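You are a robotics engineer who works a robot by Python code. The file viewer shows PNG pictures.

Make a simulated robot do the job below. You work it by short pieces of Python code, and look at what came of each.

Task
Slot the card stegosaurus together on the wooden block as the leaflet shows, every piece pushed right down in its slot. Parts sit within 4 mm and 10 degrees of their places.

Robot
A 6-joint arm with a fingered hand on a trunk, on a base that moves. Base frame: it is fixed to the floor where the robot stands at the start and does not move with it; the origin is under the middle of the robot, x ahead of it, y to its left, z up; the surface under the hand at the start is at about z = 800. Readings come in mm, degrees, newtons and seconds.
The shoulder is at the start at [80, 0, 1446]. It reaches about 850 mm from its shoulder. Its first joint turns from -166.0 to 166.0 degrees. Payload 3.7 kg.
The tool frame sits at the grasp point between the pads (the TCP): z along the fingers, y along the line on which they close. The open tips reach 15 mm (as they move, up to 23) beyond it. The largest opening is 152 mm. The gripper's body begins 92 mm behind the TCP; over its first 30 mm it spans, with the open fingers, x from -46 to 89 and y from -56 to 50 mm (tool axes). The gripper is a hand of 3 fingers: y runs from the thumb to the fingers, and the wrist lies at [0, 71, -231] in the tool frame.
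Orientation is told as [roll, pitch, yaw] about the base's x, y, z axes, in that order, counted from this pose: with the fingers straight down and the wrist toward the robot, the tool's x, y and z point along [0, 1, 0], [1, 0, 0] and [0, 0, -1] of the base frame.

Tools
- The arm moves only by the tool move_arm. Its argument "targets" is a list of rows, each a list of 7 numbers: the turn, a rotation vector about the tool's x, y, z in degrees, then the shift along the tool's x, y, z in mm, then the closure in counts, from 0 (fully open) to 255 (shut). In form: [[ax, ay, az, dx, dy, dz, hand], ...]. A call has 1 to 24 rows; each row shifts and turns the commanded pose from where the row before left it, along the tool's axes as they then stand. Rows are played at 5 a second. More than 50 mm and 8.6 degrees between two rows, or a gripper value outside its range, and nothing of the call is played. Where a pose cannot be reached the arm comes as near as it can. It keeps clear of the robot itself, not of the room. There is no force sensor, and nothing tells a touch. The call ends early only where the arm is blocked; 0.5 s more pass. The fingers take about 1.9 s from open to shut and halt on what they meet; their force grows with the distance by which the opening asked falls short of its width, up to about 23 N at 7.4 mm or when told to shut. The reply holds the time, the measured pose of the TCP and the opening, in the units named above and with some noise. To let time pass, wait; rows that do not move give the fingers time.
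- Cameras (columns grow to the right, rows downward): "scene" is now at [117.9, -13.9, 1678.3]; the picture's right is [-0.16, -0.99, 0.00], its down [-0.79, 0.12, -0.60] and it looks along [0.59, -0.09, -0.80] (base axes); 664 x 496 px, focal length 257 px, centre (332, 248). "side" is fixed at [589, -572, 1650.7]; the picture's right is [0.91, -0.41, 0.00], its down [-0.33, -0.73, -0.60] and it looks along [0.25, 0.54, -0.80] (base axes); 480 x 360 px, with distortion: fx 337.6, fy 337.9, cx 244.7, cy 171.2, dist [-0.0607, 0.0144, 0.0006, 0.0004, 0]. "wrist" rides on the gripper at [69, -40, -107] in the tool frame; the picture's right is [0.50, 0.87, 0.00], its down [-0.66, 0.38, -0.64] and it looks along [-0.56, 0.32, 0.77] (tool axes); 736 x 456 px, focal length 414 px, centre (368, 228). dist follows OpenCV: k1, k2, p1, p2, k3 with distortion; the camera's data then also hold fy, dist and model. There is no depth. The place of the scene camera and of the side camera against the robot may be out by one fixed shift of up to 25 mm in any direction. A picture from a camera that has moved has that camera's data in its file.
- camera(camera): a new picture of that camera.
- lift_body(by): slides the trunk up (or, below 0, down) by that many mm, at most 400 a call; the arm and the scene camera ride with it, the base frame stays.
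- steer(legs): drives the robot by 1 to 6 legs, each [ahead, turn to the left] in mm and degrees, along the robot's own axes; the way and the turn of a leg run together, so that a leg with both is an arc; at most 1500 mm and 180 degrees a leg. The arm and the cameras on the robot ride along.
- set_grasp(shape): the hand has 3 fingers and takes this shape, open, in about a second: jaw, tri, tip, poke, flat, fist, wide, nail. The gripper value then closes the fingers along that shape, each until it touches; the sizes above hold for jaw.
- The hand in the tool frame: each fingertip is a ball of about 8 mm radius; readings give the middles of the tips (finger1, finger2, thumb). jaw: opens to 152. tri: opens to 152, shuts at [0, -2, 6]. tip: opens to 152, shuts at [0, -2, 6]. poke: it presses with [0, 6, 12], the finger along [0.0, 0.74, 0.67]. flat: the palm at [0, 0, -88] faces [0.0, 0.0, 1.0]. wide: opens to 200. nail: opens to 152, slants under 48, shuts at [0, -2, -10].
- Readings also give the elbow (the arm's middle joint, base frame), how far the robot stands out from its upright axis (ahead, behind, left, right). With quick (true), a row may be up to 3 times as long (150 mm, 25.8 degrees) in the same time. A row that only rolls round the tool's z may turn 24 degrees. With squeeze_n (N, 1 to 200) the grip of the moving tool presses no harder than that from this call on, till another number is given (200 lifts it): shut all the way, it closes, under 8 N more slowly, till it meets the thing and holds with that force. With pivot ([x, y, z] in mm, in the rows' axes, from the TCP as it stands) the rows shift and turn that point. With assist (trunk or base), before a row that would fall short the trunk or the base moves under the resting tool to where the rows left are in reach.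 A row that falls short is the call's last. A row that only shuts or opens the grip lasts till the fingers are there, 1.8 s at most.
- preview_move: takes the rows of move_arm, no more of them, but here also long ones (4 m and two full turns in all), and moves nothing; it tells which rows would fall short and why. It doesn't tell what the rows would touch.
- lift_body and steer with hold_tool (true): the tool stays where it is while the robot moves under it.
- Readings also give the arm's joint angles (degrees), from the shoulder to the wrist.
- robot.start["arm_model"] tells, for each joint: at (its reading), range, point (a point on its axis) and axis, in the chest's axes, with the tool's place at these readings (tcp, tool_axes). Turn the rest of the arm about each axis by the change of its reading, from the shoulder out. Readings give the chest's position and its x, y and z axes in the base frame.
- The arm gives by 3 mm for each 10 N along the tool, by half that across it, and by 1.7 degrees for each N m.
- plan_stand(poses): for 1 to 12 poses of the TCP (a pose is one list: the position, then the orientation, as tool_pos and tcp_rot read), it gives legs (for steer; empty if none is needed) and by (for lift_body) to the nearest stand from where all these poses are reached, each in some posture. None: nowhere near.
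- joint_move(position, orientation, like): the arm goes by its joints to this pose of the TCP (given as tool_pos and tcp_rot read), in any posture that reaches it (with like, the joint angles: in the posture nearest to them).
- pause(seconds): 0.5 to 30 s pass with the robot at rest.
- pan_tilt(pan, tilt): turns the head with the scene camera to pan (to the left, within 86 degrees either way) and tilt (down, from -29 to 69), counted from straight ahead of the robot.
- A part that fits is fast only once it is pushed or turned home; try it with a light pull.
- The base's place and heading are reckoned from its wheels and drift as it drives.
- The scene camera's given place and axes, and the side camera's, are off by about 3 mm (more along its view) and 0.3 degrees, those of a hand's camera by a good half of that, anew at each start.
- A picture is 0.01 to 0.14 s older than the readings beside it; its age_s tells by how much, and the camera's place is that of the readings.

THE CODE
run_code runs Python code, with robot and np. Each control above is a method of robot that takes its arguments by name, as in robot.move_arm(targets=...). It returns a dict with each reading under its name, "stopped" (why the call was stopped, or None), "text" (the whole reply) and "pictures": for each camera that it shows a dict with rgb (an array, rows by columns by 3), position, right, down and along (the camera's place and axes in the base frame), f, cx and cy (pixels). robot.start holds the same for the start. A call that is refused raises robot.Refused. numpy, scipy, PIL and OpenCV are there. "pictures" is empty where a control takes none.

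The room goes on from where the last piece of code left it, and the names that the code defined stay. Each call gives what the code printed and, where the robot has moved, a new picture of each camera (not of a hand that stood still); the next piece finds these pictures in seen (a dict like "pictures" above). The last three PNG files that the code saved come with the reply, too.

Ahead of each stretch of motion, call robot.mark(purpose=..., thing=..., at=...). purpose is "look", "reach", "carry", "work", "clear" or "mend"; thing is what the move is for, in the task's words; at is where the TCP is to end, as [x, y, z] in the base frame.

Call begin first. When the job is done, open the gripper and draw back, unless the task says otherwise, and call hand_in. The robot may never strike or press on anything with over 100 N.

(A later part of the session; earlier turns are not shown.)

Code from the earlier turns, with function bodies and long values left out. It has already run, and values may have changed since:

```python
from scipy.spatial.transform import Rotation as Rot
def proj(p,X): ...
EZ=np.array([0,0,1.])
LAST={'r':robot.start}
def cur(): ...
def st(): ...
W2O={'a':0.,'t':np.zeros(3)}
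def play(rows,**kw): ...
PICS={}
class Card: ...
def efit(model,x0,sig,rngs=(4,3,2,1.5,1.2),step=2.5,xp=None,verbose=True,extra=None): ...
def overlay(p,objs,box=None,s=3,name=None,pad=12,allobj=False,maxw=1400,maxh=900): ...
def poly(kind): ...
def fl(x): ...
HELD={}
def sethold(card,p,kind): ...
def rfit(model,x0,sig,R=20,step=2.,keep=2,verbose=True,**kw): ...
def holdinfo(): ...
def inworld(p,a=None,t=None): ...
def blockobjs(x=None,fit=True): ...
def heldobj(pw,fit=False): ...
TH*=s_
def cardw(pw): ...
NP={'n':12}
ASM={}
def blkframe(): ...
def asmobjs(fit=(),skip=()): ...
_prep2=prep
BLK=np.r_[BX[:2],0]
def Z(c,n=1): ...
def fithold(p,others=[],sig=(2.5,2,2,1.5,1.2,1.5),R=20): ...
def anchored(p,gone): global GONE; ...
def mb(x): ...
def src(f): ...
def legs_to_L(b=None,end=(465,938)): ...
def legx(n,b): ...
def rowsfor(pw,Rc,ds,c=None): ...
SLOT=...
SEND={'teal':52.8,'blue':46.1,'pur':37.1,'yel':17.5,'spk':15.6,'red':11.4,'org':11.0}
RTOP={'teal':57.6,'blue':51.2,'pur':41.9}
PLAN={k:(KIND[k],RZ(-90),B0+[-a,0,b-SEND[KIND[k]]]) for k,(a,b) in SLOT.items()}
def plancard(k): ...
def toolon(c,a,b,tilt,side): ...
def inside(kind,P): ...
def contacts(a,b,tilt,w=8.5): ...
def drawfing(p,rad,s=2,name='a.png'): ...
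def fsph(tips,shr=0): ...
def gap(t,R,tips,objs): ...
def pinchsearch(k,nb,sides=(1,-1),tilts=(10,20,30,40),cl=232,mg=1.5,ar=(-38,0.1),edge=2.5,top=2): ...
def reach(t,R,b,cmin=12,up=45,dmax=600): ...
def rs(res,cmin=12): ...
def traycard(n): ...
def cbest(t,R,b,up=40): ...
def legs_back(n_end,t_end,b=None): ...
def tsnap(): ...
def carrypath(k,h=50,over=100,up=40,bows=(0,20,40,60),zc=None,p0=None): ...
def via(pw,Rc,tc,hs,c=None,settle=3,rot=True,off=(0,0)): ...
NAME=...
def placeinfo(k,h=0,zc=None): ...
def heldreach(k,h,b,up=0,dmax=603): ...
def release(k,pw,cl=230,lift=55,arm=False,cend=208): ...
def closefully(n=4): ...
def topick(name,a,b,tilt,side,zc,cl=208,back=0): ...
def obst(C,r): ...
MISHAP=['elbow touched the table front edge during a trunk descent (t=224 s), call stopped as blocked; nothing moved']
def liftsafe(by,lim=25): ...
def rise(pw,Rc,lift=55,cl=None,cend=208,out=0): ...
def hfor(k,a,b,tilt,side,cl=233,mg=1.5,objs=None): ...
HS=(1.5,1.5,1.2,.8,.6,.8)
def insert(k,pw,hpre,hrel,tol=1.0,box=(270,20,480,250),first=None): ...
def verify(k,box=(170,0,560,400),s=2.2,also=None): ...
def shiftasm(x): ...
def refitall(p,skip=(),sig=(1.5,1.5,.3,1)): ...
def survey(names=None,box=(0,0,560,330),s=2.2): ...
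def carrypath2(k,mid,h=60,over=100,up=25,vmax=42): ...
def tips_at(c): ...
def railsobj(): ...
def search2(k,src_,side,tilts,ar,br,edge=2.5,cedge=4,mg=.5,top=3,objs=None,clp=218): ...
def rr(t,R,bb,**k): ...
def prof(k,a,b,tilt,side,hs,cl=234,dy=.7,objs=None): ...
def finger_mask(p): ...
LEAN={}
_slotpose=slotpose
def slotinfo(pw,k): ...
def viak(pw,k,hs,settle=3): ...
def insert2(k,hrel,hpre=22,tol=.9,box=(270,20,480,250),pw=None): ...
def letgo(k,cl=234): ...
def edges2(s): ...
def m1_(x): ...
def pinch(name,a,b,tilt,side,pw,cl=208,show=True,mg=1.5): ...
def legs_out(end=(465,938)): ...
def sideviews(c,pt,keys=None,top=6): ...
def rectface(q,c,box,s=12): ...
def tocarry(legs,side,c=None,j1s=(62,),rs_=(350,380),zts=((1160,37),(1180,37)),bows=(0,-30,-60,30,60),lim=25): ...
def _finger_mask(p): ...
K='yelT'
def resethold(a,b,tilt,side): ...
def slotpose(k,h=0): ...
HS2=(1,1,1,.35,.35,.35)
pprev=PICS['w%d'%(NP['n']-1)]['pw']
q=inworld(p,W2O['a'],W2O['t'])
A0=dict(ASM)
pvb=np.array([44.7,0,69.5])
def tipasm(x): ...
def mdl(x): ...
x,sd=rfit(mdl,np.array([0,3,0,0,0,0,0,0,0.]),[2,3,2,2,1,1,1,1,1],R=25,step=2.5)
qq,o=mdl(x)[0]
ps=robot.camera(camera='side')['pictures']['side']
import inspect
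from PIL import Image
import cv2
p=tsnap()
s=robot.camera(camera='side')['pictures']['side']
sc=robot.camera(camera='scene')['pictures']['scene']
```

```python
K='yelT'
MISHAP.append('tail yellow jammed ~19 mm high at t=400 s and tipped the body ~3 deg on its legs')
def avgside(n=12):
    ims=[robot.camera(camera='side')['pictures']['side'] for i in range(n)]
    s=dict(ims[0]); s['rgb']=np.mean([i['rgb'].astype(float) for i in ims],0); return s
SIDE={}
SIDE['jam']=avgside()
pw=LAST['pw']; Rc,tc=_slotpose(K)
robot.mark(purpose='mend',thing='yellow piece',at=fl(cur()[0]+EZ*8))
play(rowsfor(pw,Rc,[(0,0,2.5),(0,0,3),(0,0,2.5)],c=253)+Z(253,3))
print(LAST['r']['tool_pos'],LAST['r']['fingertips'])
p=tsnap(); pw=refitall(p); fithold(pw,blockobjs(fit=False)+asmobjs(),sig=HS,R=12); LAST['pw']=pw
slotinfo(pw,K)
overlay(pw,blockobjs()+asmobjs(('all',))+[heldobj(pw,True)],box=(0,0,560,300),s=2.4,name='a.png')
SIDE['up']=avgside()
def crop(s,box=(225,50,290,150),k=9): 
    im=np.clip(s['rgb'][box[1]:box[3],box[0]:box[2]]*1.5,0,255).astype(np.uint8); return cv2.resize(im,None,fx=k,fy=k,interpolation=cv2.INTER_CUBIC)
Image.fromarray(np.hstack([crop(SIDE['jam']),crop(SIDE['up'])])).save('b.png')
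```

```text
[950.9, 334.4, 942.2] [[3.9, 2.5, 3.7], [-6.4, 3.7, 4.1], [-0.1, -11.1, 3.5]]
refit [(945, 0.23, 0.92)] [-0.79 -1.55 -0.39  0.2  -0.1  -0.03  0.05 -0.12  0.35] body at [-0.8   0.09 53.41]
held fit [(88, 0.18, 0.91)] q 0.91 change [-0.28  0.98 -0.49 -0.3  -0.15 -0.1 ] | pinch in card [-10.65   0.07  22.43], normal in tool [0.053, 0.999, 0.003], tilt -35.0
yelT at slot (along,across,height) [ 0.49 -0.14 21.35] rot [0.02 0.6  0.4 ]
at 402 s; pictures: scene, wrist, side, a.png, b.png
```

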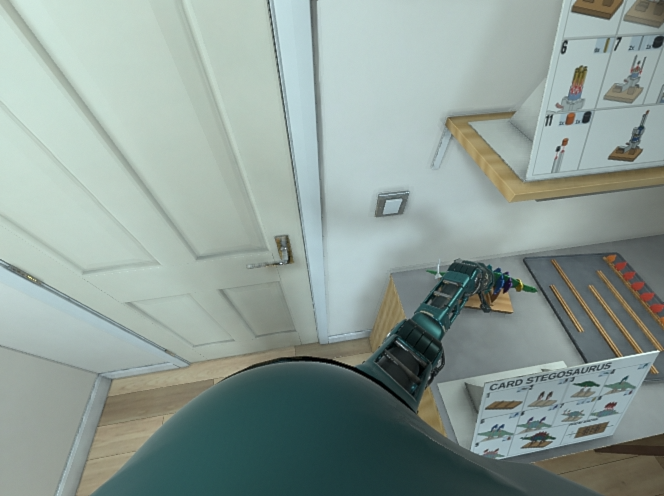

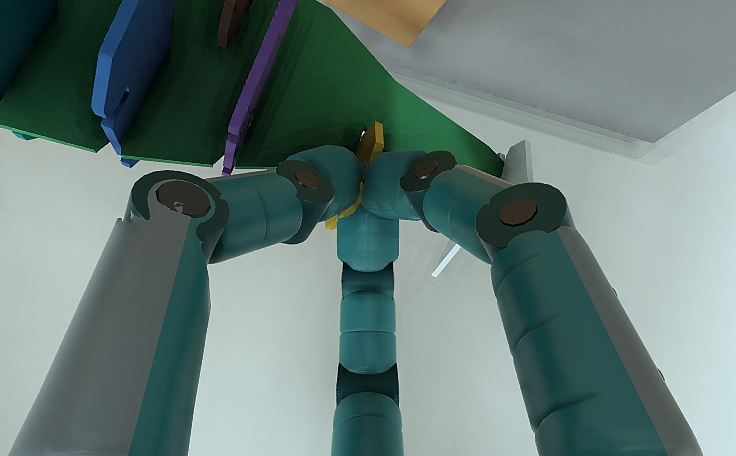

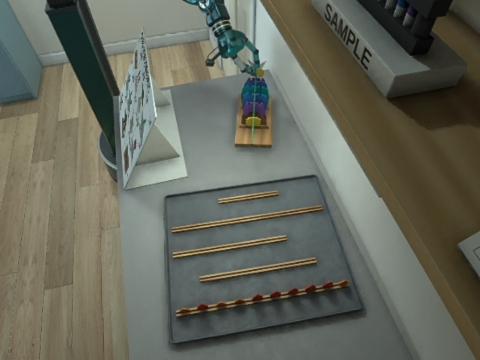

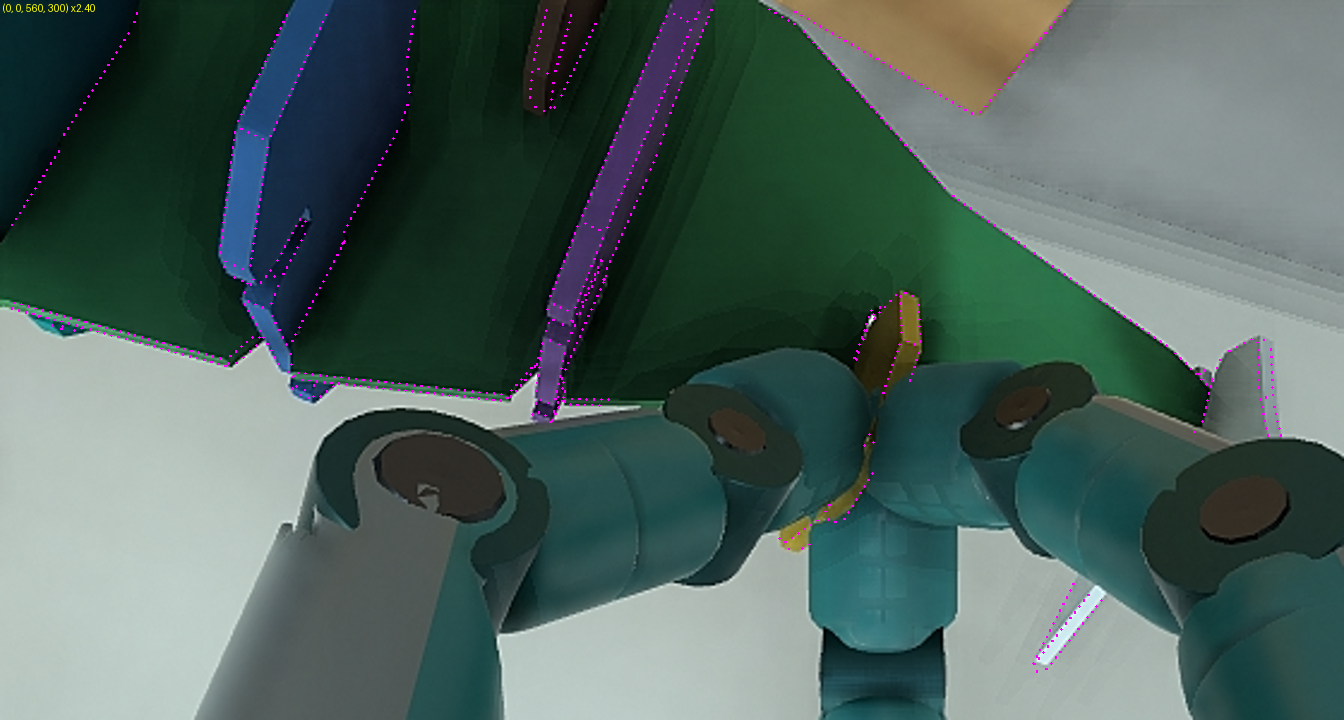

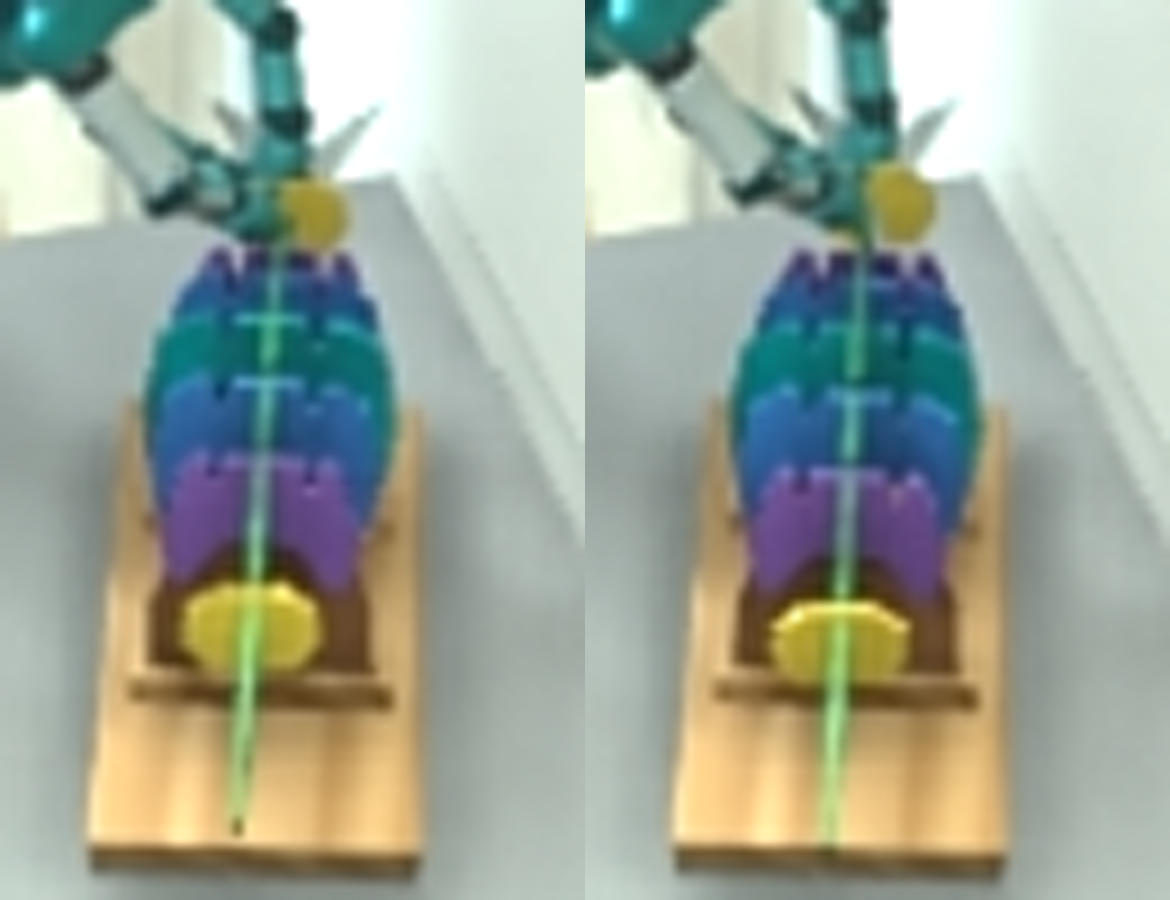

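```python
def mkside(s):
    q=dict(s); q['rgb']=np.clip(s['rgb'],0,255).astype(np.uint8); q['tealrib']=True; _prep2(q); return q
sp=mkside(SIDE['up']); pw=LAST['pw']
SX=np.zeros(3)
def sidecam(sp,x): 
    q=dict(sp); q['position']=sp['position']+x[0]*sp['right']+x[1]*sp['down']+x[2]*sp['along']; return q
def drawside(q,objs,box=(225,50,290,150),k=9,img=None):
    im=cv2.resize(np.clip(q['rgb'][box[1]:box[3],box[0]:box[2]]*1.4,0,255).astype(np.uint8),None,fx=k,fy=k,interpolation=cv2.INTER_CUBIC)
    for o in objs:
        uv=proj(q,o); uv=((uv-[box[0],box[1]]+.5)*k).astype(np.int32); cv2.polylines(im,[uv],True,(255,0,255),1)
    return im
def outl(c): 
    P=poly(c.kind) if hasattr(c,'kind') else None
def cout(kind,R,t): P=poly(kind); return t+np.c_[P[:,0],0*P[:,0],P[:,1]]@R.T
Rb,tb=blkframe()
try:
    x,sd=rfit(lambda x:[(sidecam(sp,x),blockobjs()+asmobjs(('all',)))],np.zeros(3),[10,10,10],R=6,step=1.0)
    print(x,sd,efit.info)
except Exception as e: print('ERR',e); x=np.zeros(3)
SX=x; q=sidecam(sp,x)
c=cardw(pw)
ob=[cout(kind,Rb@R,tb+Rb@t) for k,(kind,R,t) in ASM.items() if k in('spk','yelH','purT','purH','body')]+[cout('yel',c.R,c.t)]
Image.fromarray(np.hstack([drawside(q,[]),drawside(q,ob)])).save('a.png')
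im=cv2.resize(pw['rgb'][100:250,300:420],None,fx=6,fy=6,interpolation=cv2.INTER_CUBIC); im0=im.copy()
for sgn in(-1,1):
    uv=proj(pw,cout('yel',c.R,c.t+c.R[:,1]*1.4*sgn)); cv2.polylines(im,[((uv-[300,100]+.5)*6).astype(np.int32)],True,(255,0,255) if sgn<0 else (255,255,255),1)
Image.fromarray(np.hstack([im0,im])).save('b.png')
```

```text
coarse [0.82] fit [(627, 0.3, 0.94)]
[-7.06 10.42 14.86] [0.19 0.35 2.5 ] [(627, 0.3, 0.94)]
at 402 s; pictures: a.png, b.png
```

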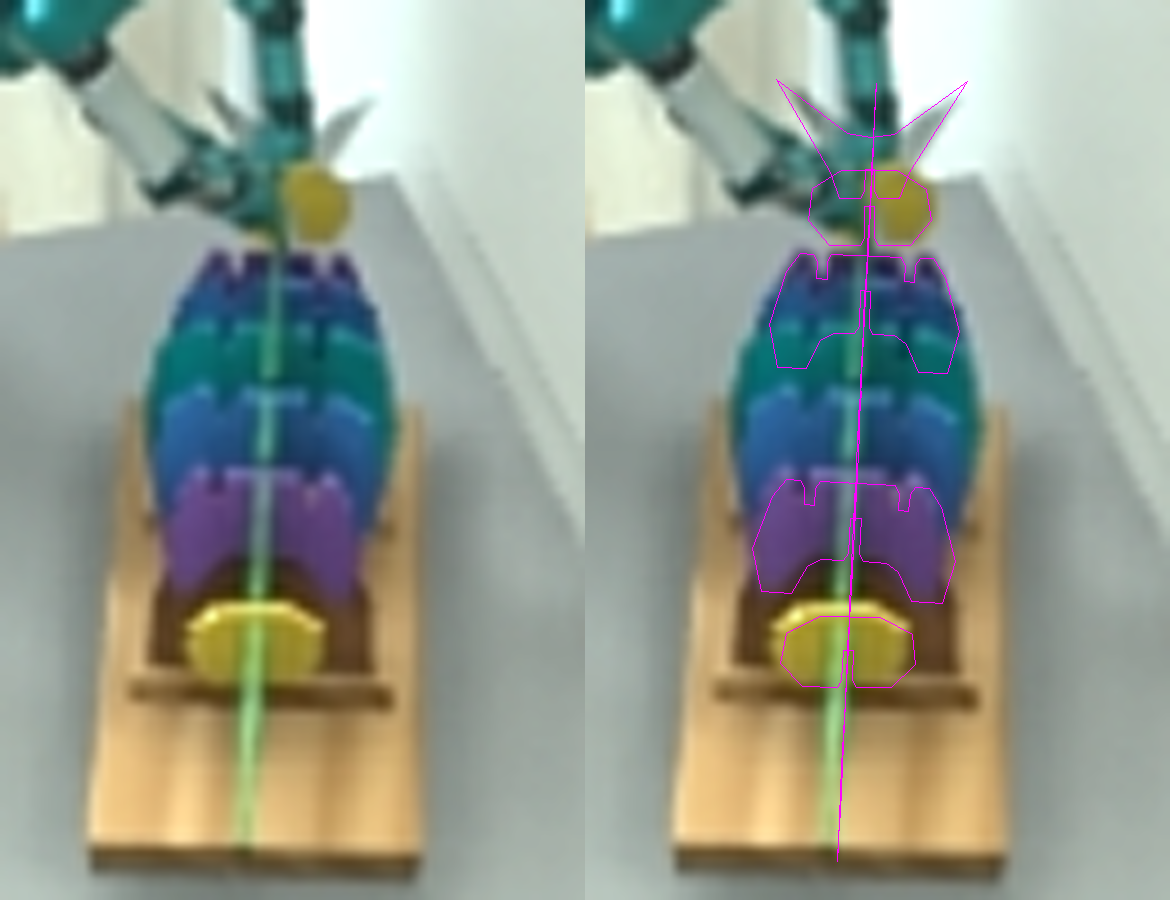

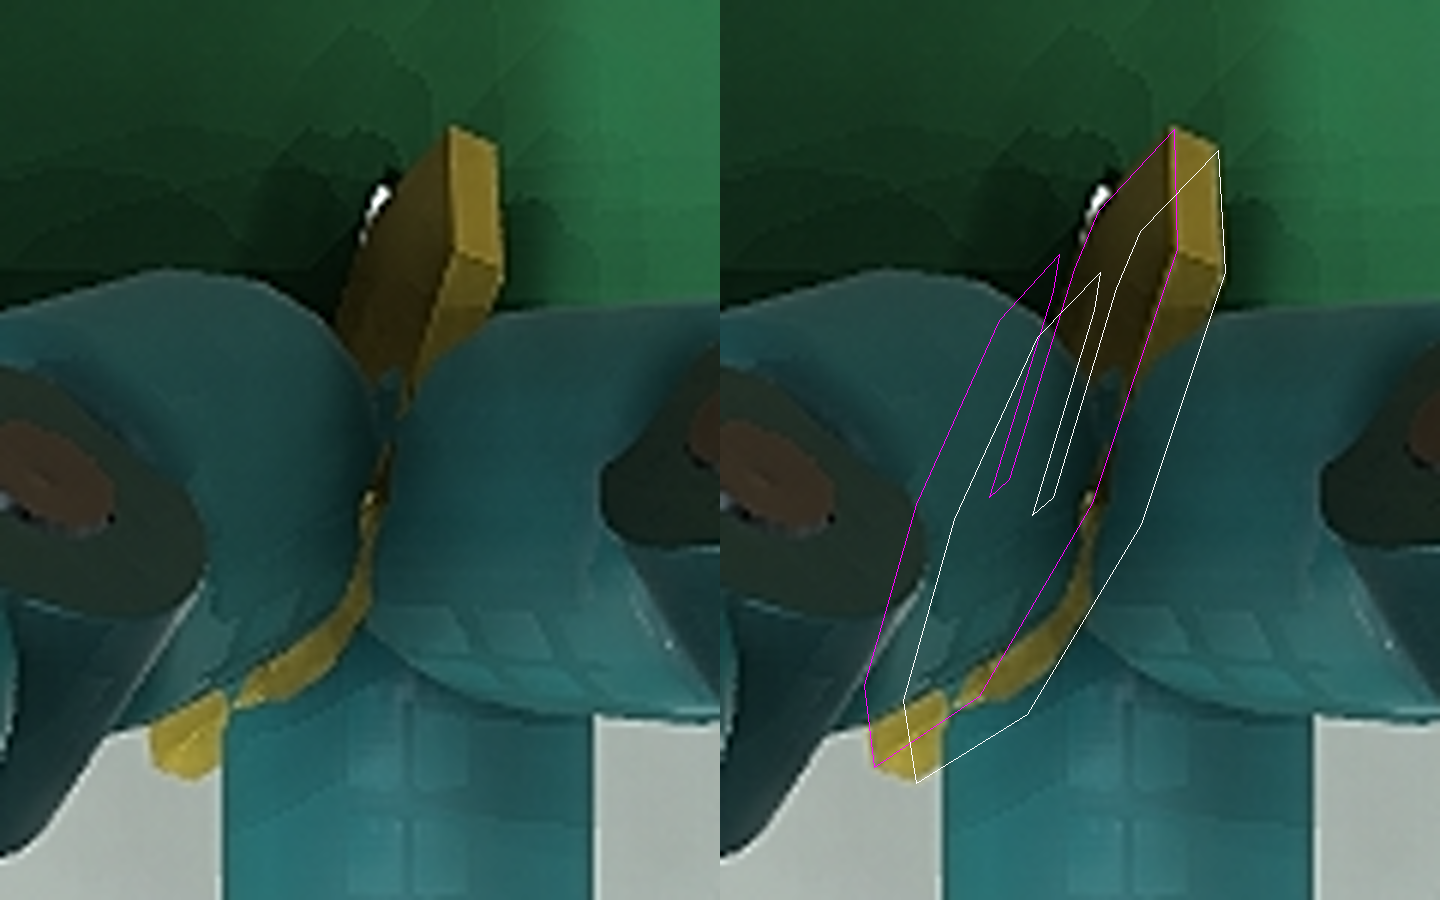

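```python
from scipy.optimize import least_squares
from scipy.ndimage import gaussian_filter
def render_masks(q,cards,box,ss=8):
    W,H=(box[2]-box[0])*ss,(box[3]-box[1])*ss; lab=np.zeros((H,W),np.uint8)
    for i,(kind,R,t) in cards:   # far to near
        P=poly(kind)
        for off in (-1.4,-.7,0,.7,1.4):
            X=t+np.c_[P[:,0],0*P[:,0]+off,P[:,1]]@R.T; uv=(proj(q,X)-[box[0],box[1]]+.5)*ss-.5
            cv2.fillPoly(lab,[np.round(uv*16).astype(np.int32)],i,shift=4)
    return lab
s=SIDE['up']; img=s['rgb']
q0=sidecam(sp,SX)
# silhouette edges row by row
for v in range(66,118,2):
    print(v,' '.join('%3d'%x for x in (img[v,238:272]@[1,1,1]/3)))
print()
for v in range(66,80,1):
    print(v,' '.join('%3d'%x for x in (img[v,248:268]@[.5,.5,-1])))
for v in range(114,128,1):
    print(v,' '.join('%3d'%x for x in (img[v,243:264]@[.5,.5,-1])))
```

```text
66 111 110 118 123 120 120 115  96  65  59  73  91 100  91  90  80  75  73  75  66  57  75 113 112 124 162 178 179 177 176 174 171 167 163
68 132 123 109 115 123 120  88  65  63  63  78  80  67  65  69  83  81  64  77  87  95 101 106 127 167 181 179 177 177 177 174 170 163 160
70 132 140  98  75  82  49  31  32  44  61  84  92  89  46  48  64  65  63  78  86  83  81  80  82  91 107 120 117 119 118 118 144 159 154
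72 131 141 138 107  58  63  82  89  82  64  53  47  47  52  60  63  59  58  73  81  82  81  79  80  81  85 114 119 118 118 115 114 137 151
74 121 123 121 122 119 120 120 120 121 117 111 101  81  54  37  37  41  50  67  85  79  75  76  76  79  93 117 121 120 119 116 113 113 132
76 120 119 118 118 119 119 119 119 119 119 119 122 122 118 109 100  82  62  60  96  87  81  80  82 102 122 124 123 122 120 117 116 115 115
78 119 119 119 119 119 118 119 119 122 114  76  61  87 109  60  48  50  63  55  57  58  70 105 103  77  89 124 127 124 123 121 119 117 115
80 119 119 119 118 118 118 119 121 107  67  56  58  60  74  47  47  49  72  57  49  40  48  75  76  50  47  76 129 127 124 123 122 121 120
82 118 118 117 117 117 119 118  97  69  60  61  58  46  52  51  50  55  74  57  53  54  54  47  52  59  63  64 100 127 124 122 121 120 118
84 116 116 116 116 117 118  96  58  56  59  59  57  55  53  49  46  53  72  50  41  45  49  55  52  49  52  49  49  71 124 124 122 120 119
86 115 116 116 116 118 110  62  58  69  74  74  52  50  72  71  68  72  77  55  53  69  63  38  52  67  62  51  49  61 109 126 123 123 121
88 115 114 115 116  93  69  59  58  57  57  56  53  61  57  53  51  71  69  48  45  48  45  35  48  56  58  61  66  72  91 127 126 123 123
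90 115 115 116 113  69  52  56  56  55  54  52  49  49  50  48  47  72  70  45  40  43  44  44  48  51  51  50  50  51  69 109 127 125 124
92 115 115 115  89  59  52  54  55  62  69  59  49  47  49  55  50  56  45  38  41  43  41  41  46  48  48  49  50  50  55  88 126 125 124
94 107  99  96  66  51  64  77  77  73  71  69  52  53  64  76  81  99  87  76  74  75  52  49  66  75  73  58  52  51  54  79 114 120 120
96 100  90  84  59  49  70  72  72  70  68  67  67  63  63  58  61  89  69  49  51  54  55  60  64  66  67  72  84  66  53  64  92 107 102
98  92  88  88  60  54  68  70  67  66  64  62  60  58  58  53  66  95  64  44  47  51  52  52  57  62  65  66  64  59  54  64  91 106  99
100  87  87  91  67  64  66  66  64  64  63  58  56  55  54  51  66  83  55  41  43  46  47  46  51  55  58  62  60  58  58  75 101 105  95
102  85  87  90  82  63  61  61  67  82  91  67  59  90  91  86  88  89  79  76  75  58  43  52  70  61  53  56  58  56  61  83 101 100  90
104  89  85  88  96  64  55  66  79  76  74  59  57  69  67  61  81  95  68  62  66  67  80  77  76  76  63  55  55  55  66  84  96  97  87
106  90  86  86  89  69  55  61  73  74  72  69  66  67  63  58  81  86  58  59  63  64  72  68  69  68  72  58  52  58  83  86  90  93  85
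108  90  89  83  67  65  63  70  73  72  69  67  63  62  57  55  79  78  52  55  60  60  63  65  67  66  65  57  54  57  65  70  87  92  83
110  92  90  89  88  88  67  68  71  70  67  65  62  59  54  55  80  73  50  53  56  58  62  63  65  65  65  61  67  74  75  80  91  91  82
112  95  93  94  94  94  79  69  70  69  66  59  46  36  30  38  72  64  34  33  38  48  58  61  63  64  63  62  73  77  81  89  94  93  83
114 104 102 103 102  91  54  61  65  62  50  40  37  35  30  47  87  61  32  34  38  40  45  54  60  62  60  54  73  84  89  94  97  96  85
116 118 112 113 103  53  41  46  47  43  35  41  42  45  43  57  87  59  46  48  42  34  39  45  53  54  52  43  46  81  98 102 104 101  88

66 -11 -10  -9 -10 -14 -19 -23 -24 -22 -16  -9  -3   0   0   0  -2  -2  -3  -3  -3
67 -15 -15 -13 -13 -15 -18 -19 -17 -11  -1   7  12   9   4   0  -2  -3  -3  -3  -3
68 -14 -15 -13 -12 -13 -13 -11  -6   6  23  34  36  28  16   6   0  -2  -3  -3  -2
69 -10 -11 -11 -10 -11 -11  -7   2  22  44  56  56  47  34  20   8   0  -2  -2  -2
70  -4  -6  -7  -8 -11 -12  -8   5  30  53  65  66  61  52  37  20   6   0  -2  -2
71  -1  -2  -5  -8 -12 -14 -11   4  30  52  64  68  68  62  50  30  11   0  -2  -2
72  -1  -3  -6 -10 -13 -15 -12   1  23  44  58  66  68  65  55  35  13   1  -2  -3
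73  -3  -6  -9 -12 -13 -12  -9   0  16  33  50  62  66  64  54  35  13   1  -2  -3
74  -3  -6  -9  -8  -5  -1   0   5  12  25  44  58  62  59  48  29  10   0  -2  -3
75  -3  -5  -5   0   6  13  15  13  12  20  37  51  54  49  36  19   5  -1  -3  -3
76  -5  -6  -3   2  11  20  21  15  10  12  24  35  37  32  20   8   0  -2  -3  -2
77 -10 -11  -7  -2   2   8  10   6   1   0   5  11  14  11   4  -1  -3  -3  -2  -2
78 -17 -18 -13 -10 -10  -9  -6  -5  -8 -12 -11  -7  -4  -6  -9 -10  -7  -4  -2  -2
79 -24 -24 -20 -18 -20 -20 -17 -13 -16 -21 -22 -19 -16 -16 -18 -17 -12  -6  -3  -2
114   8  -9 -17 -15  -5   5  13  18  19  19  18  19  19  20  18  12   1 -11 -21 -24 -19
115  15   2  -2   1   9  19  25  28  28  27  26  27  28  28  26  21  12   0 -10 -15 -11
116  22  15  14  18  28  38  45  48  48  47  45  46  48  47  42  34  24  14   4   0   1
117  26  24  27  36  49  62  69  72  71  69  67  68  70  70  64  53  41  29  20  15  15
118  28  30  38  52  69  81  85  84  80  75  72  74  79  80  78  70  59  45  33  26  24
119  30  33  45  63  79  86  86  82  76  68  63  67  74  78  80  78  71  57  41  31  28
120  30  35  49  66  79  83  82  78  70  60  55  60  68  74  76  77  72  59  43  32  29
121  30  35  49  66  77  80  78  75  67  56  51  57  66  71  73  73  69  56  41  31  29
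122  31  35  48  63  73  76  76  72  64  54  50  56  65  70  71  70  65  53  39  30  28
123  34  37  46  59  69  72  73  69  61  51  48  55  64  69  69  67  60  48  37  30  28
124  38  39  44  53  61  66  67  63  55  46  44  51  60  65  64  61  53  44  36  31  30
125  41  41  42  46  51  55  57  54  47  40  39  45  52  56  55  51  46  40  36  34  33
126  41  40  39  40  41  43  44  42  38  33  32  37  42  44  44  41  39  37  35  35  35
127  40  39  38  37  37  37  36  35  32  29  29  32  35  36  36  36  35  35  35  36  36
at 402 s; pictures: none, as the robot has not moved
```

```python
H0=dict(HELD); pw=LAST['pw']; Rc,tc=_slotpose(K)
print('card along axis in world',Rc[:,0])
res={}
for d in (-3,-1.5,0,1.5,3,4.5):
    HELD.update(H0); c=cardw(pw); ray=c.w([-15,0,8])-pw['position']; ray/=np.linalg.norm(ray)
    t,R=pw['tool']; HELD['t']=H0['t']+R.T@ray*d
    # refit with no freedom along the ray
    e1=np.cross(ray,EZ); e1/=np.linalg.norm(e1); e2=np.cross(ray,e1); c=cardw(pw); pv=c.w([-15,0,8])
    def mk(x):
        M=Rot.from_rotvec(np.radians(x[:3])).as_matrix(); return Card(poly('yel'),TH,M@c.R,pv+M@(c.t-pv)+x[3]*e1+x[4]*e2,fit=True)
    oth=blockobjs(fit=False)+asmobjs()
    x,sd=rfit(lambda x:[(pw,[mk(x)]+oth)],np.zeros(5),[3,3,3,1,1],R=8,step=1.,verbose=False,fing=False) if False else rfit(lambda x:[(pw,[mk(x)]+oth)],np.zeros(5),[3,3,3,1,1],R=8,step=1.,verbose=False)
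    cc=mk(x); sethold(cc,pw,'yel'); res[d]=dict(HELD); print(d,efit.info,x,holdinfo()); slotinfo(pw,K)
    print('   tips in card frame',(cc.R.T@((pw['tool'][0]+np.array(LAST['r']['fingertips'])@pw['tool'][1].T)-cc.t).T).T.round(1).tolist())
ims=[]
for d in (0,3):
    HELD.update(res[d]); c=cardw(pw)
    im=cv2.resize(pw['rgb'][110:240,315:395],None,fx=7,fy=7,interpolation=cv2.INTER_CUBIC)
    for sgn in(-1,1):
        uv=proj(pw,cout('yel',c.R,c.t+c.R[:,1]*1.4*sgn)); cv2.polylines(im,[((uv-[315,110]+.5)*7).astype(np.int32)],True,(255,0,255) if sgn<0 else (255,255,255),1)
    ims.append(im)
Image.fromarray(np.hstack(ims)).save('a.png'); HELD.update(H0)
```

```text
card along axis in world [ 0.89 -0.46 -0.01]
-3 [(165, 0.21, 0.84)] [ 0.43 -0.16 -0.59  0.04 -0.09] pinch in card [-8.18  0.95 20.93], normal in tool [0.041, 0.999, 0.003], tilt -35.1
yelT at slot (along,across,height) [-2.06 -0.96 22.76] rot [ 0.45  0.66 -0.2 ]
   tips in card frame [[-12.3, 8.1, 20.5], [-3.6, 8.9, 26.1], [-9.6, -5.7, 22.6]]
-1.5 [(181, 0.23, 0.88)] [ 0.42  0.66  0.13 -0.02 -0.01] pinch in card [-9.56  0.39 21.78], normal in tool [0.055, 0.999, 0.0], tilt -35.8
yelT at slot (along,across,height) [-0.86 -0.42 21.82] rot [0.09 1.38 0.54]
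   tips in card frame [[-13.6, 7.6, 21.3], [-5.0, 8.2, 27.1], [-11.1, -6.2, 23.4]]
0 [(184, 0.18, 0.9)] [-0.05  0.01 -0.02 -0.01 -0.01] pinch in card [-10.65   0.05  22.42], normal in tool [0.054, 0.999, 0.004], tilt -35.0
yelT at slot (along,across,height) [ 0.5  -0.15 21.36] rot [-0.03  0.59  0.38]
   tips in card frame [[-14.7, 7.2, 22.1], [-6.0, 7.9, 27.7], [-12.1, -6.6, 24.1]]
1.5 [(179, 0.2, 0.9)] [-0.29 -0.46 -0.2   0.   -0.08] pinch in card [-11.83  -0.28  23.04], normal in tool [0.051, 0.999, 0.006], tilt -34.5
yelT at slot (along,across,height) [ 1.86  0.14 20.9 ] rot [-0.04  0.07  0.19]
   tips in card frame [[-15.9, 6.9, 22.7], [-7.1, 7.6, 28.3], [-13.2, -6.9, 24.7]]
3 [(171, 0.24, 0.87)] [-0.69 -1.29 -0.39  0.02 -0.16] pinch in card [-12.88  -0.61  23.67], normal in tool [0.048, 0.999, 0.007], tilt -33.6
yelT at slot (along,across,height) [ 3.25  0.42 20.55] rot [-0.02 -0.85 -0.03]
   tips in card frame [[-17.0, 6.6, 23.4], [-8.2, 7.3, 28.8], [-14.2, -7.2, 25.3]]
4.5 [(168, 0.26, 0.85)] [-1.63 -3.03 -0.52  0.11  0.06] pinch in card [-13.48  -0.86  24.56], normal in tool [0.046, 0.999, 0.01], tilt -31.6
yelT at slot (along,across,height) [ 4.57  0.6  20.21] rot [-0.07 -2.82 -0.2 ]
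   tips in card frame [[-17.6, 6.3, 24.4], [-8.6, 7.0, 29.5], [-14.8, -7.5, 26.3]]
at 402 s; pictures: a.png
```

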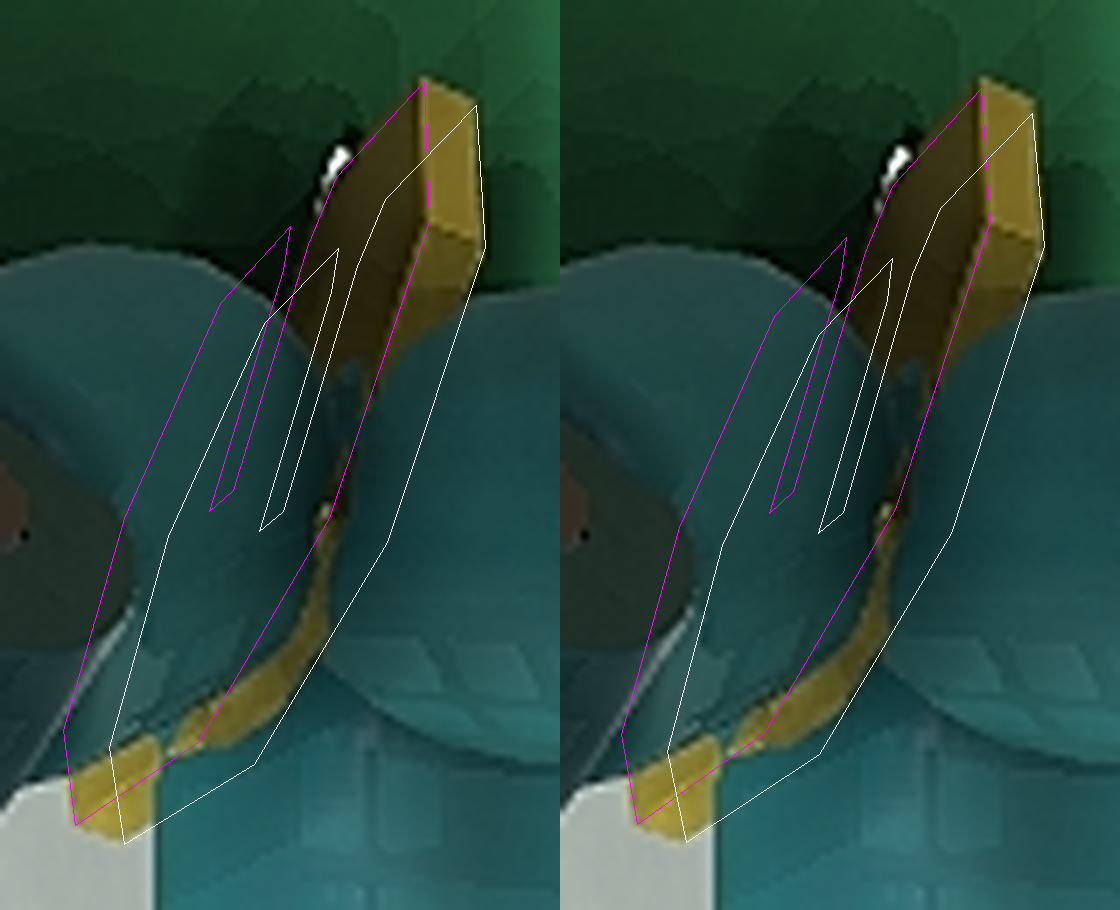

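```python
HELD.update(res[3])
def look2(k,show=None):
    p=tsnap(); H=dict(HELD); HELD.clear(); HELD.update(H)
    pw=refitall(p); LAST['pw']=pw; m,r=slotinfo(pw,k)
    if show: overlay(pw,blockobjs()+asmobjs(('all',))+[heldobj(pw,True)],box=show,s=3.5,name='a.png')
    return pw,m,r
Rc,tc=_slotpose(K); m,r=slotinfo(pw,K)
play(rowsfor(pw,Rc,[(-3.1,-.3,0)],c=253)+Z(253,4))
print(LAST['r']['tool_pos'])
pw,m,r=look2(K,show=(250,40,500,260))
SIDE['al']=avgside(); img=SIDE['al']['rgb']
for v in range(68,82,1):
    print(v,' '.join('%3d'%x for x in (img[v,246:268]@[1,1,1]/3)))
Image.fromarray(np.hstack([crop(SIDE['up'],(235,55,280,100),13),crop(SIDE['al'],(235,55,280,100),13)])).save('b.png')
```

```text
yelT at slot (along,across,height) [ 3.25  0.42 20.55] rot [-0.02 -0.85 -0.03]
[948.4, 336.2, 943.9]
refit [(920, 0.24, 0.89)] [-0.36  0.65 -0.01 -1.24 -0.03 -0.   -0.57 -0.05  0.22] body at [-1.37  0.11 53.41]
yelT at slot (along,across,height) [-0.51  0.03 20.69] rot [ 0.02 -0.92 -0.03]
68  66  83  83  77  49  69  77  74  68  80  85  92 108 106 102 126 167 180 180 177 177 176
69  73  79  80  70  51  58  74  78  69  81  87  86  87  83  91 144 179 180 177 161 156 144
70  67  91  92  76  41  50  75  70  60  73  80  78  79  80  85 110 132 128 124 121 120 119
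71  75  82  82  72  39  49  69  69  69  79  78  77  78  80  79  83 104 118 118 117 117 117
72  73  64  54  50  50  60  65  64  64  78  74  74  75  76  75  80  97 119 121 120 120 119
73  97  73  57  63  64  57  54  55  56  76  65  68  70  71  72  76  93 117 122 121 120 119
74 119 108  92  77  58  38  36  42  49  71  69  66  65  67  70  76  96 119 123 121 121 119
75 121 121 118 111  80  41  34  42  51  73  76  65  62  64  66  79 107 123 123 122 121 119
76 120 121 121 123 118  81  64  54  54  71  67  63  62  67  76 103 123 126 123 124 124 120
77 121 122 109 107 120 116  85  62  58  67  52  59  67  92 104 118 121 123 126 125 124 122
78 122 110  66  55  92 110  65  52  56  76  69  55  55  78 108 105  78  89 124 127 125 123
79 120  87  50  43  77 100  49  38  41  66  54  37  35  51  93  90  49  57 109 129 126 124
80 108  64  47  47  62  74  49  45  44  61  47  40  42  47  74  75  51  48  79 129 128 125
81  89  49  55  51  41  50  56  57  61  77  69  72  75  66  53  66  74  63  66 124 128 124
at 403 s; pictures: scene, wrist, side, a.png, b.png
```

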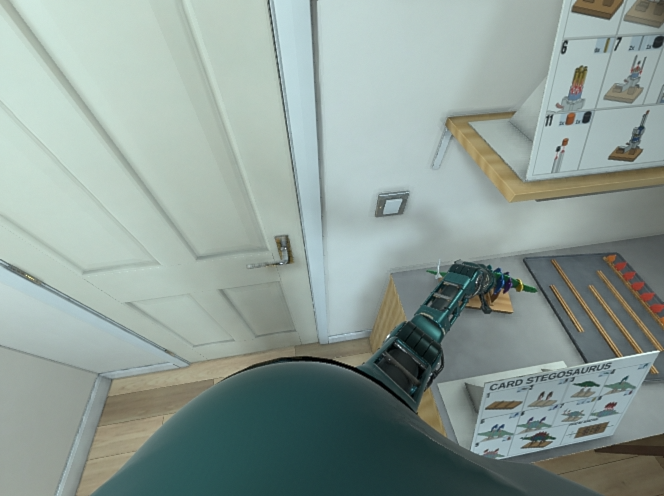

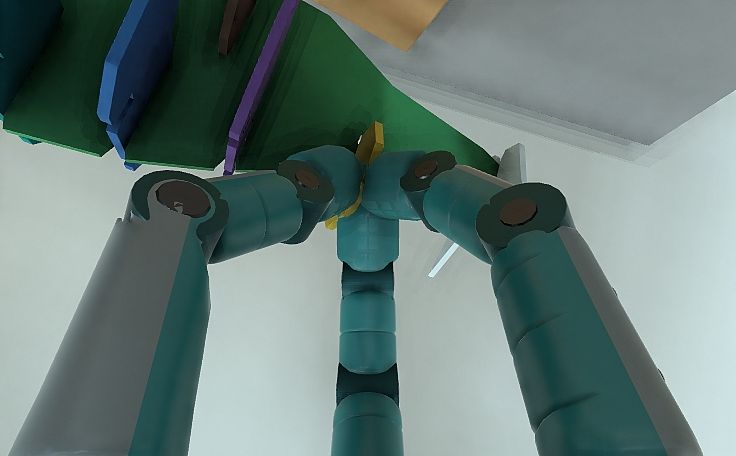

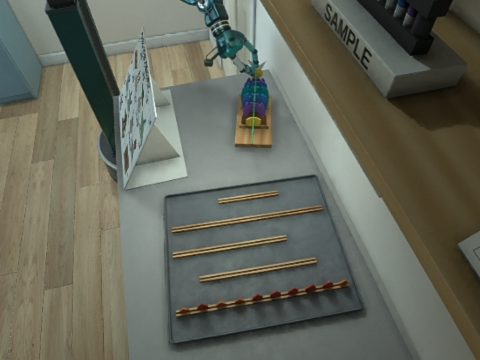

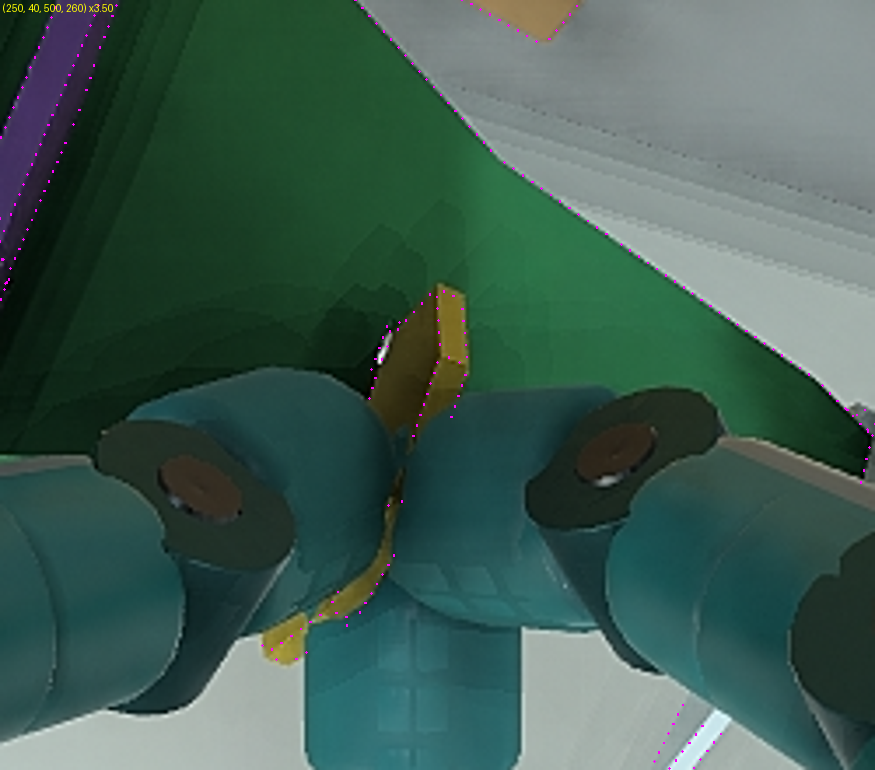

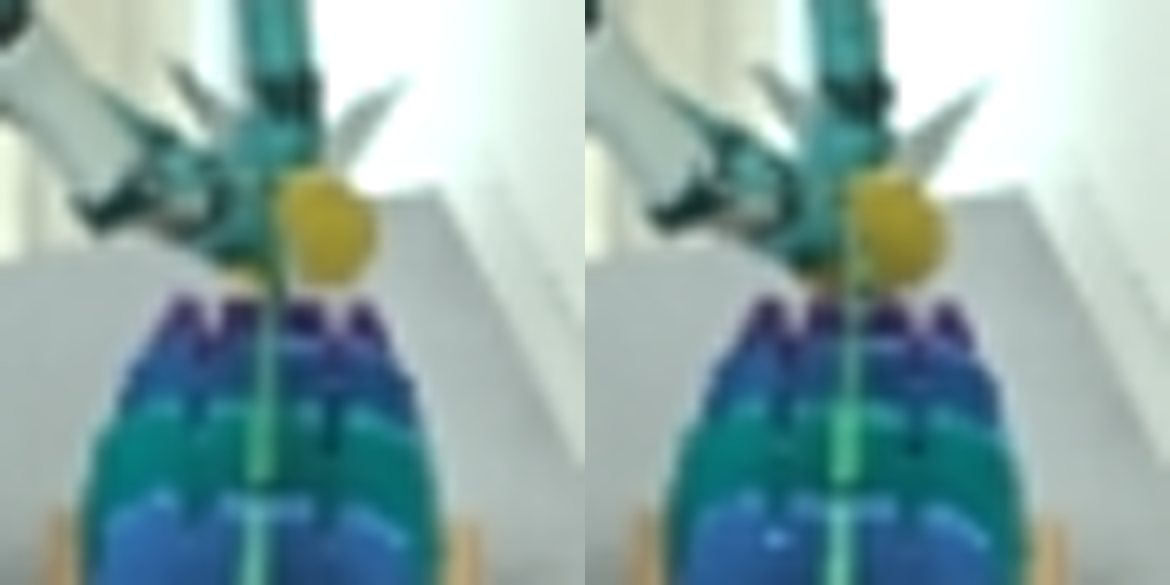

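```python
Rc,tc=_slotpose(K)
robot.mark(purpose='mend',thing='yellow piece',at=fl(cur()[0]-EZ*8))
play(rowsfor(pw,Rc,[(.6,0,-2.2),(0,0,-2.3)],c=253)+Z(253,3))
print(LAST['r']['tool_pos'])
pw,m,r=look2(K,show=(250,40,500,260))
SIDE['d1']=avgside()
Image.fromarray(np.hstack([crop(SIDE['al']),crop(SIDE['d1'])])).save('b.png')
print({a:v for a,v in gap(*pw['tool'],tips_at(234),asmobjs()).items() if v<10},{a:v for a,v in gap(*pw['tool'],tips_at(253),asmobjs()).items() if v<10})
```

```text
[947.6, 336.0, 939.3]
refit [(829, 0.25, 0.89)] [ 1.81  0.56 -0.08  0.77  0.14  0.03 -0.12  0.04  0.11] body at [-1.49  0.18 53.41]
yelT at slot (along,across,height) [-0.57 -0.02 16.85] rot [ 0.07 -1.03  0.02]
{'body': 4.7, 'purT': 5.8} {'body': 4.9, 'purT': 8.4}
at 404 s; pictures: scene, wrist, side, a.png, b.png
```

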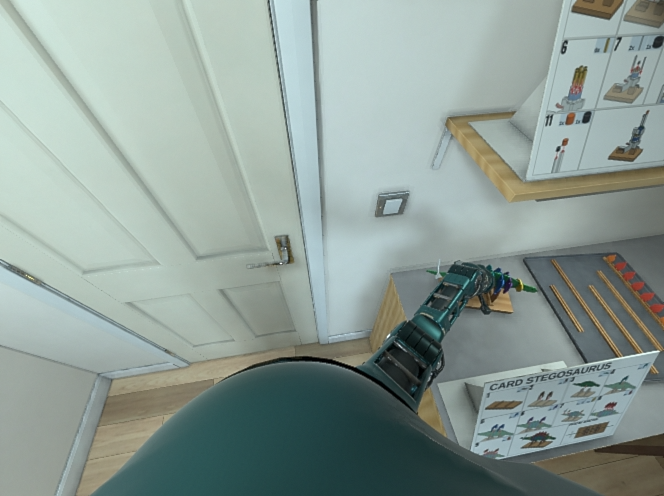

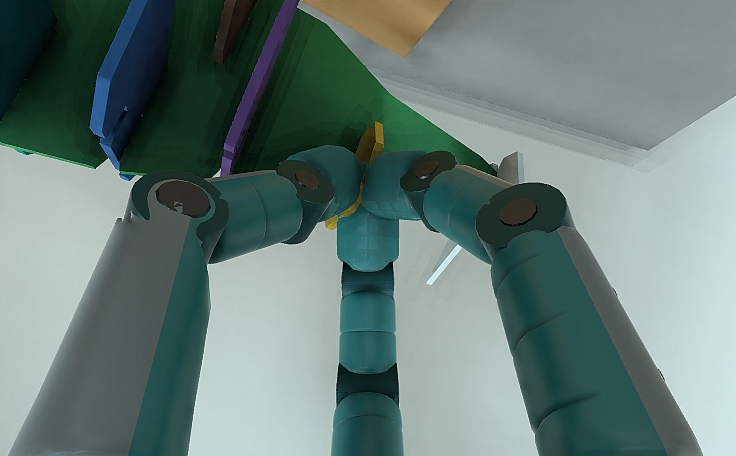

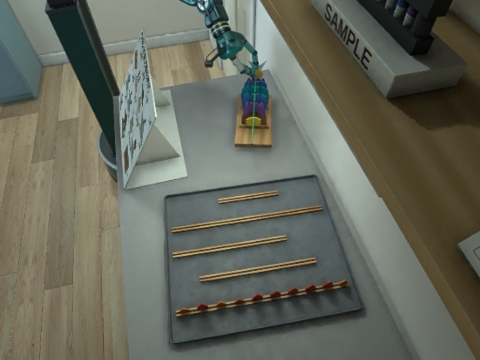

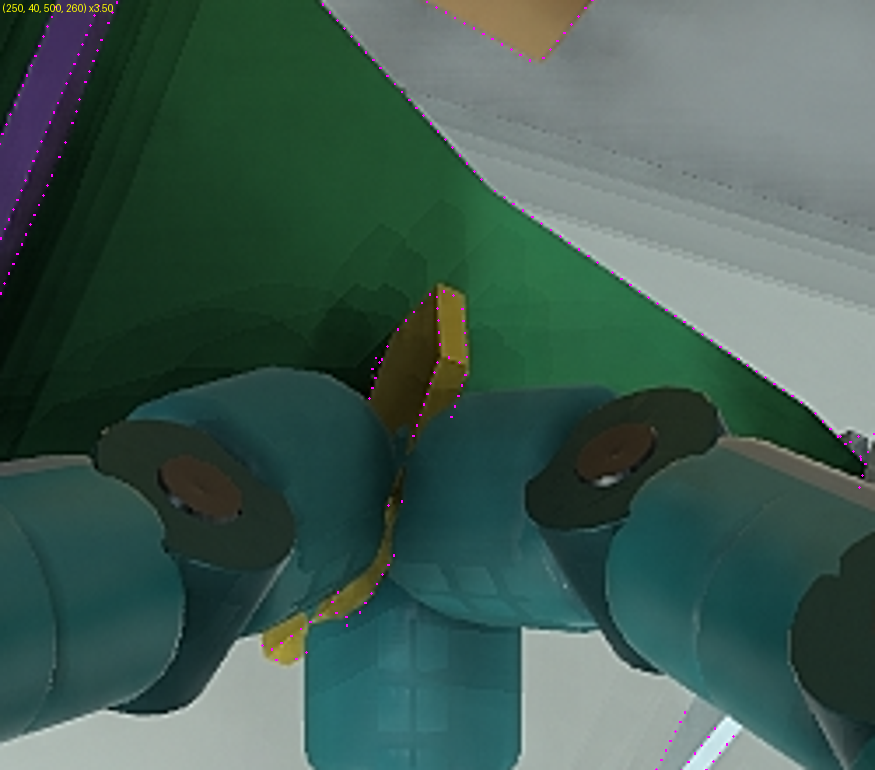

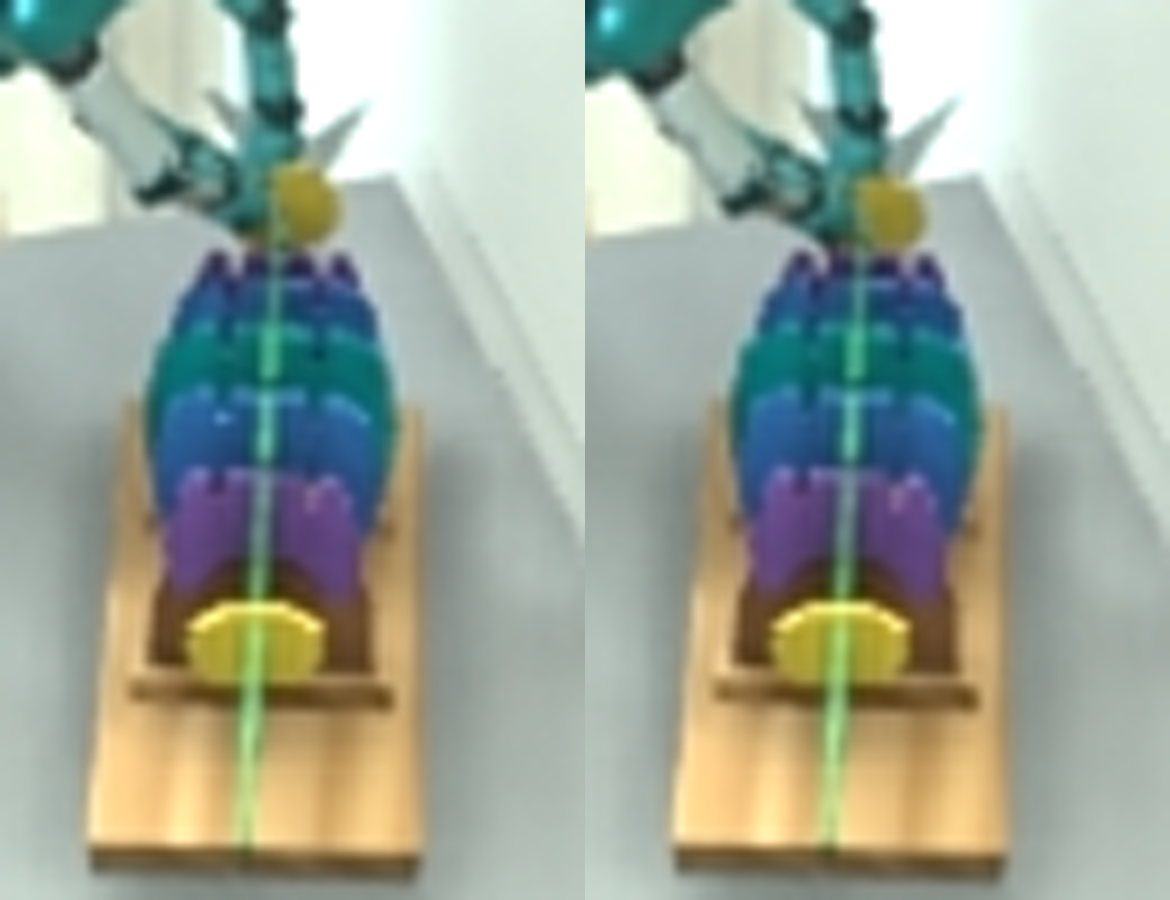

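```python
Rc,tc=_slotpose(K)
play(rowsfor(pw,Rc,[(.3,0,-1.8),(0,0,-1.8)],c=253)+Z(253,3))
print(LAST['r']['tool_pos'])
pw,m,r=look2(K,show=(250,40,500,260))
SIDE['d2']=avgside()
Image.fromarray(np.hstack([crop(SIDE['d1']),crop(SIDE['d2'])])).save('b.png')
print({a:v for a,v in gap(*pw['tool'],tips_at(234),asmobjs()).items() if v<10},{a:v for a,v in gap(*pw['tool'],tips_at(253),asmobjs()).items() if v<10})
```

```text
[949.8, 335.6, 935.7]
refit [(829, 0.23, 0.87)] [-0.35 -0.15  0.23  1.52 -0.    0.1   0.21  0.11  0.02] body at [-1.28  0.29 53.41]
yelT at slot (along,across,height) [-0.05 -0.07 12.71] rot [ 0.01 -1.09 -0.13]
{'body': 3.0, 'purT': 3.3} {'body': 1.6, 'purT': 6.5}
at 405 s; pictures: scene, wrist, side, a.png, b.png
```

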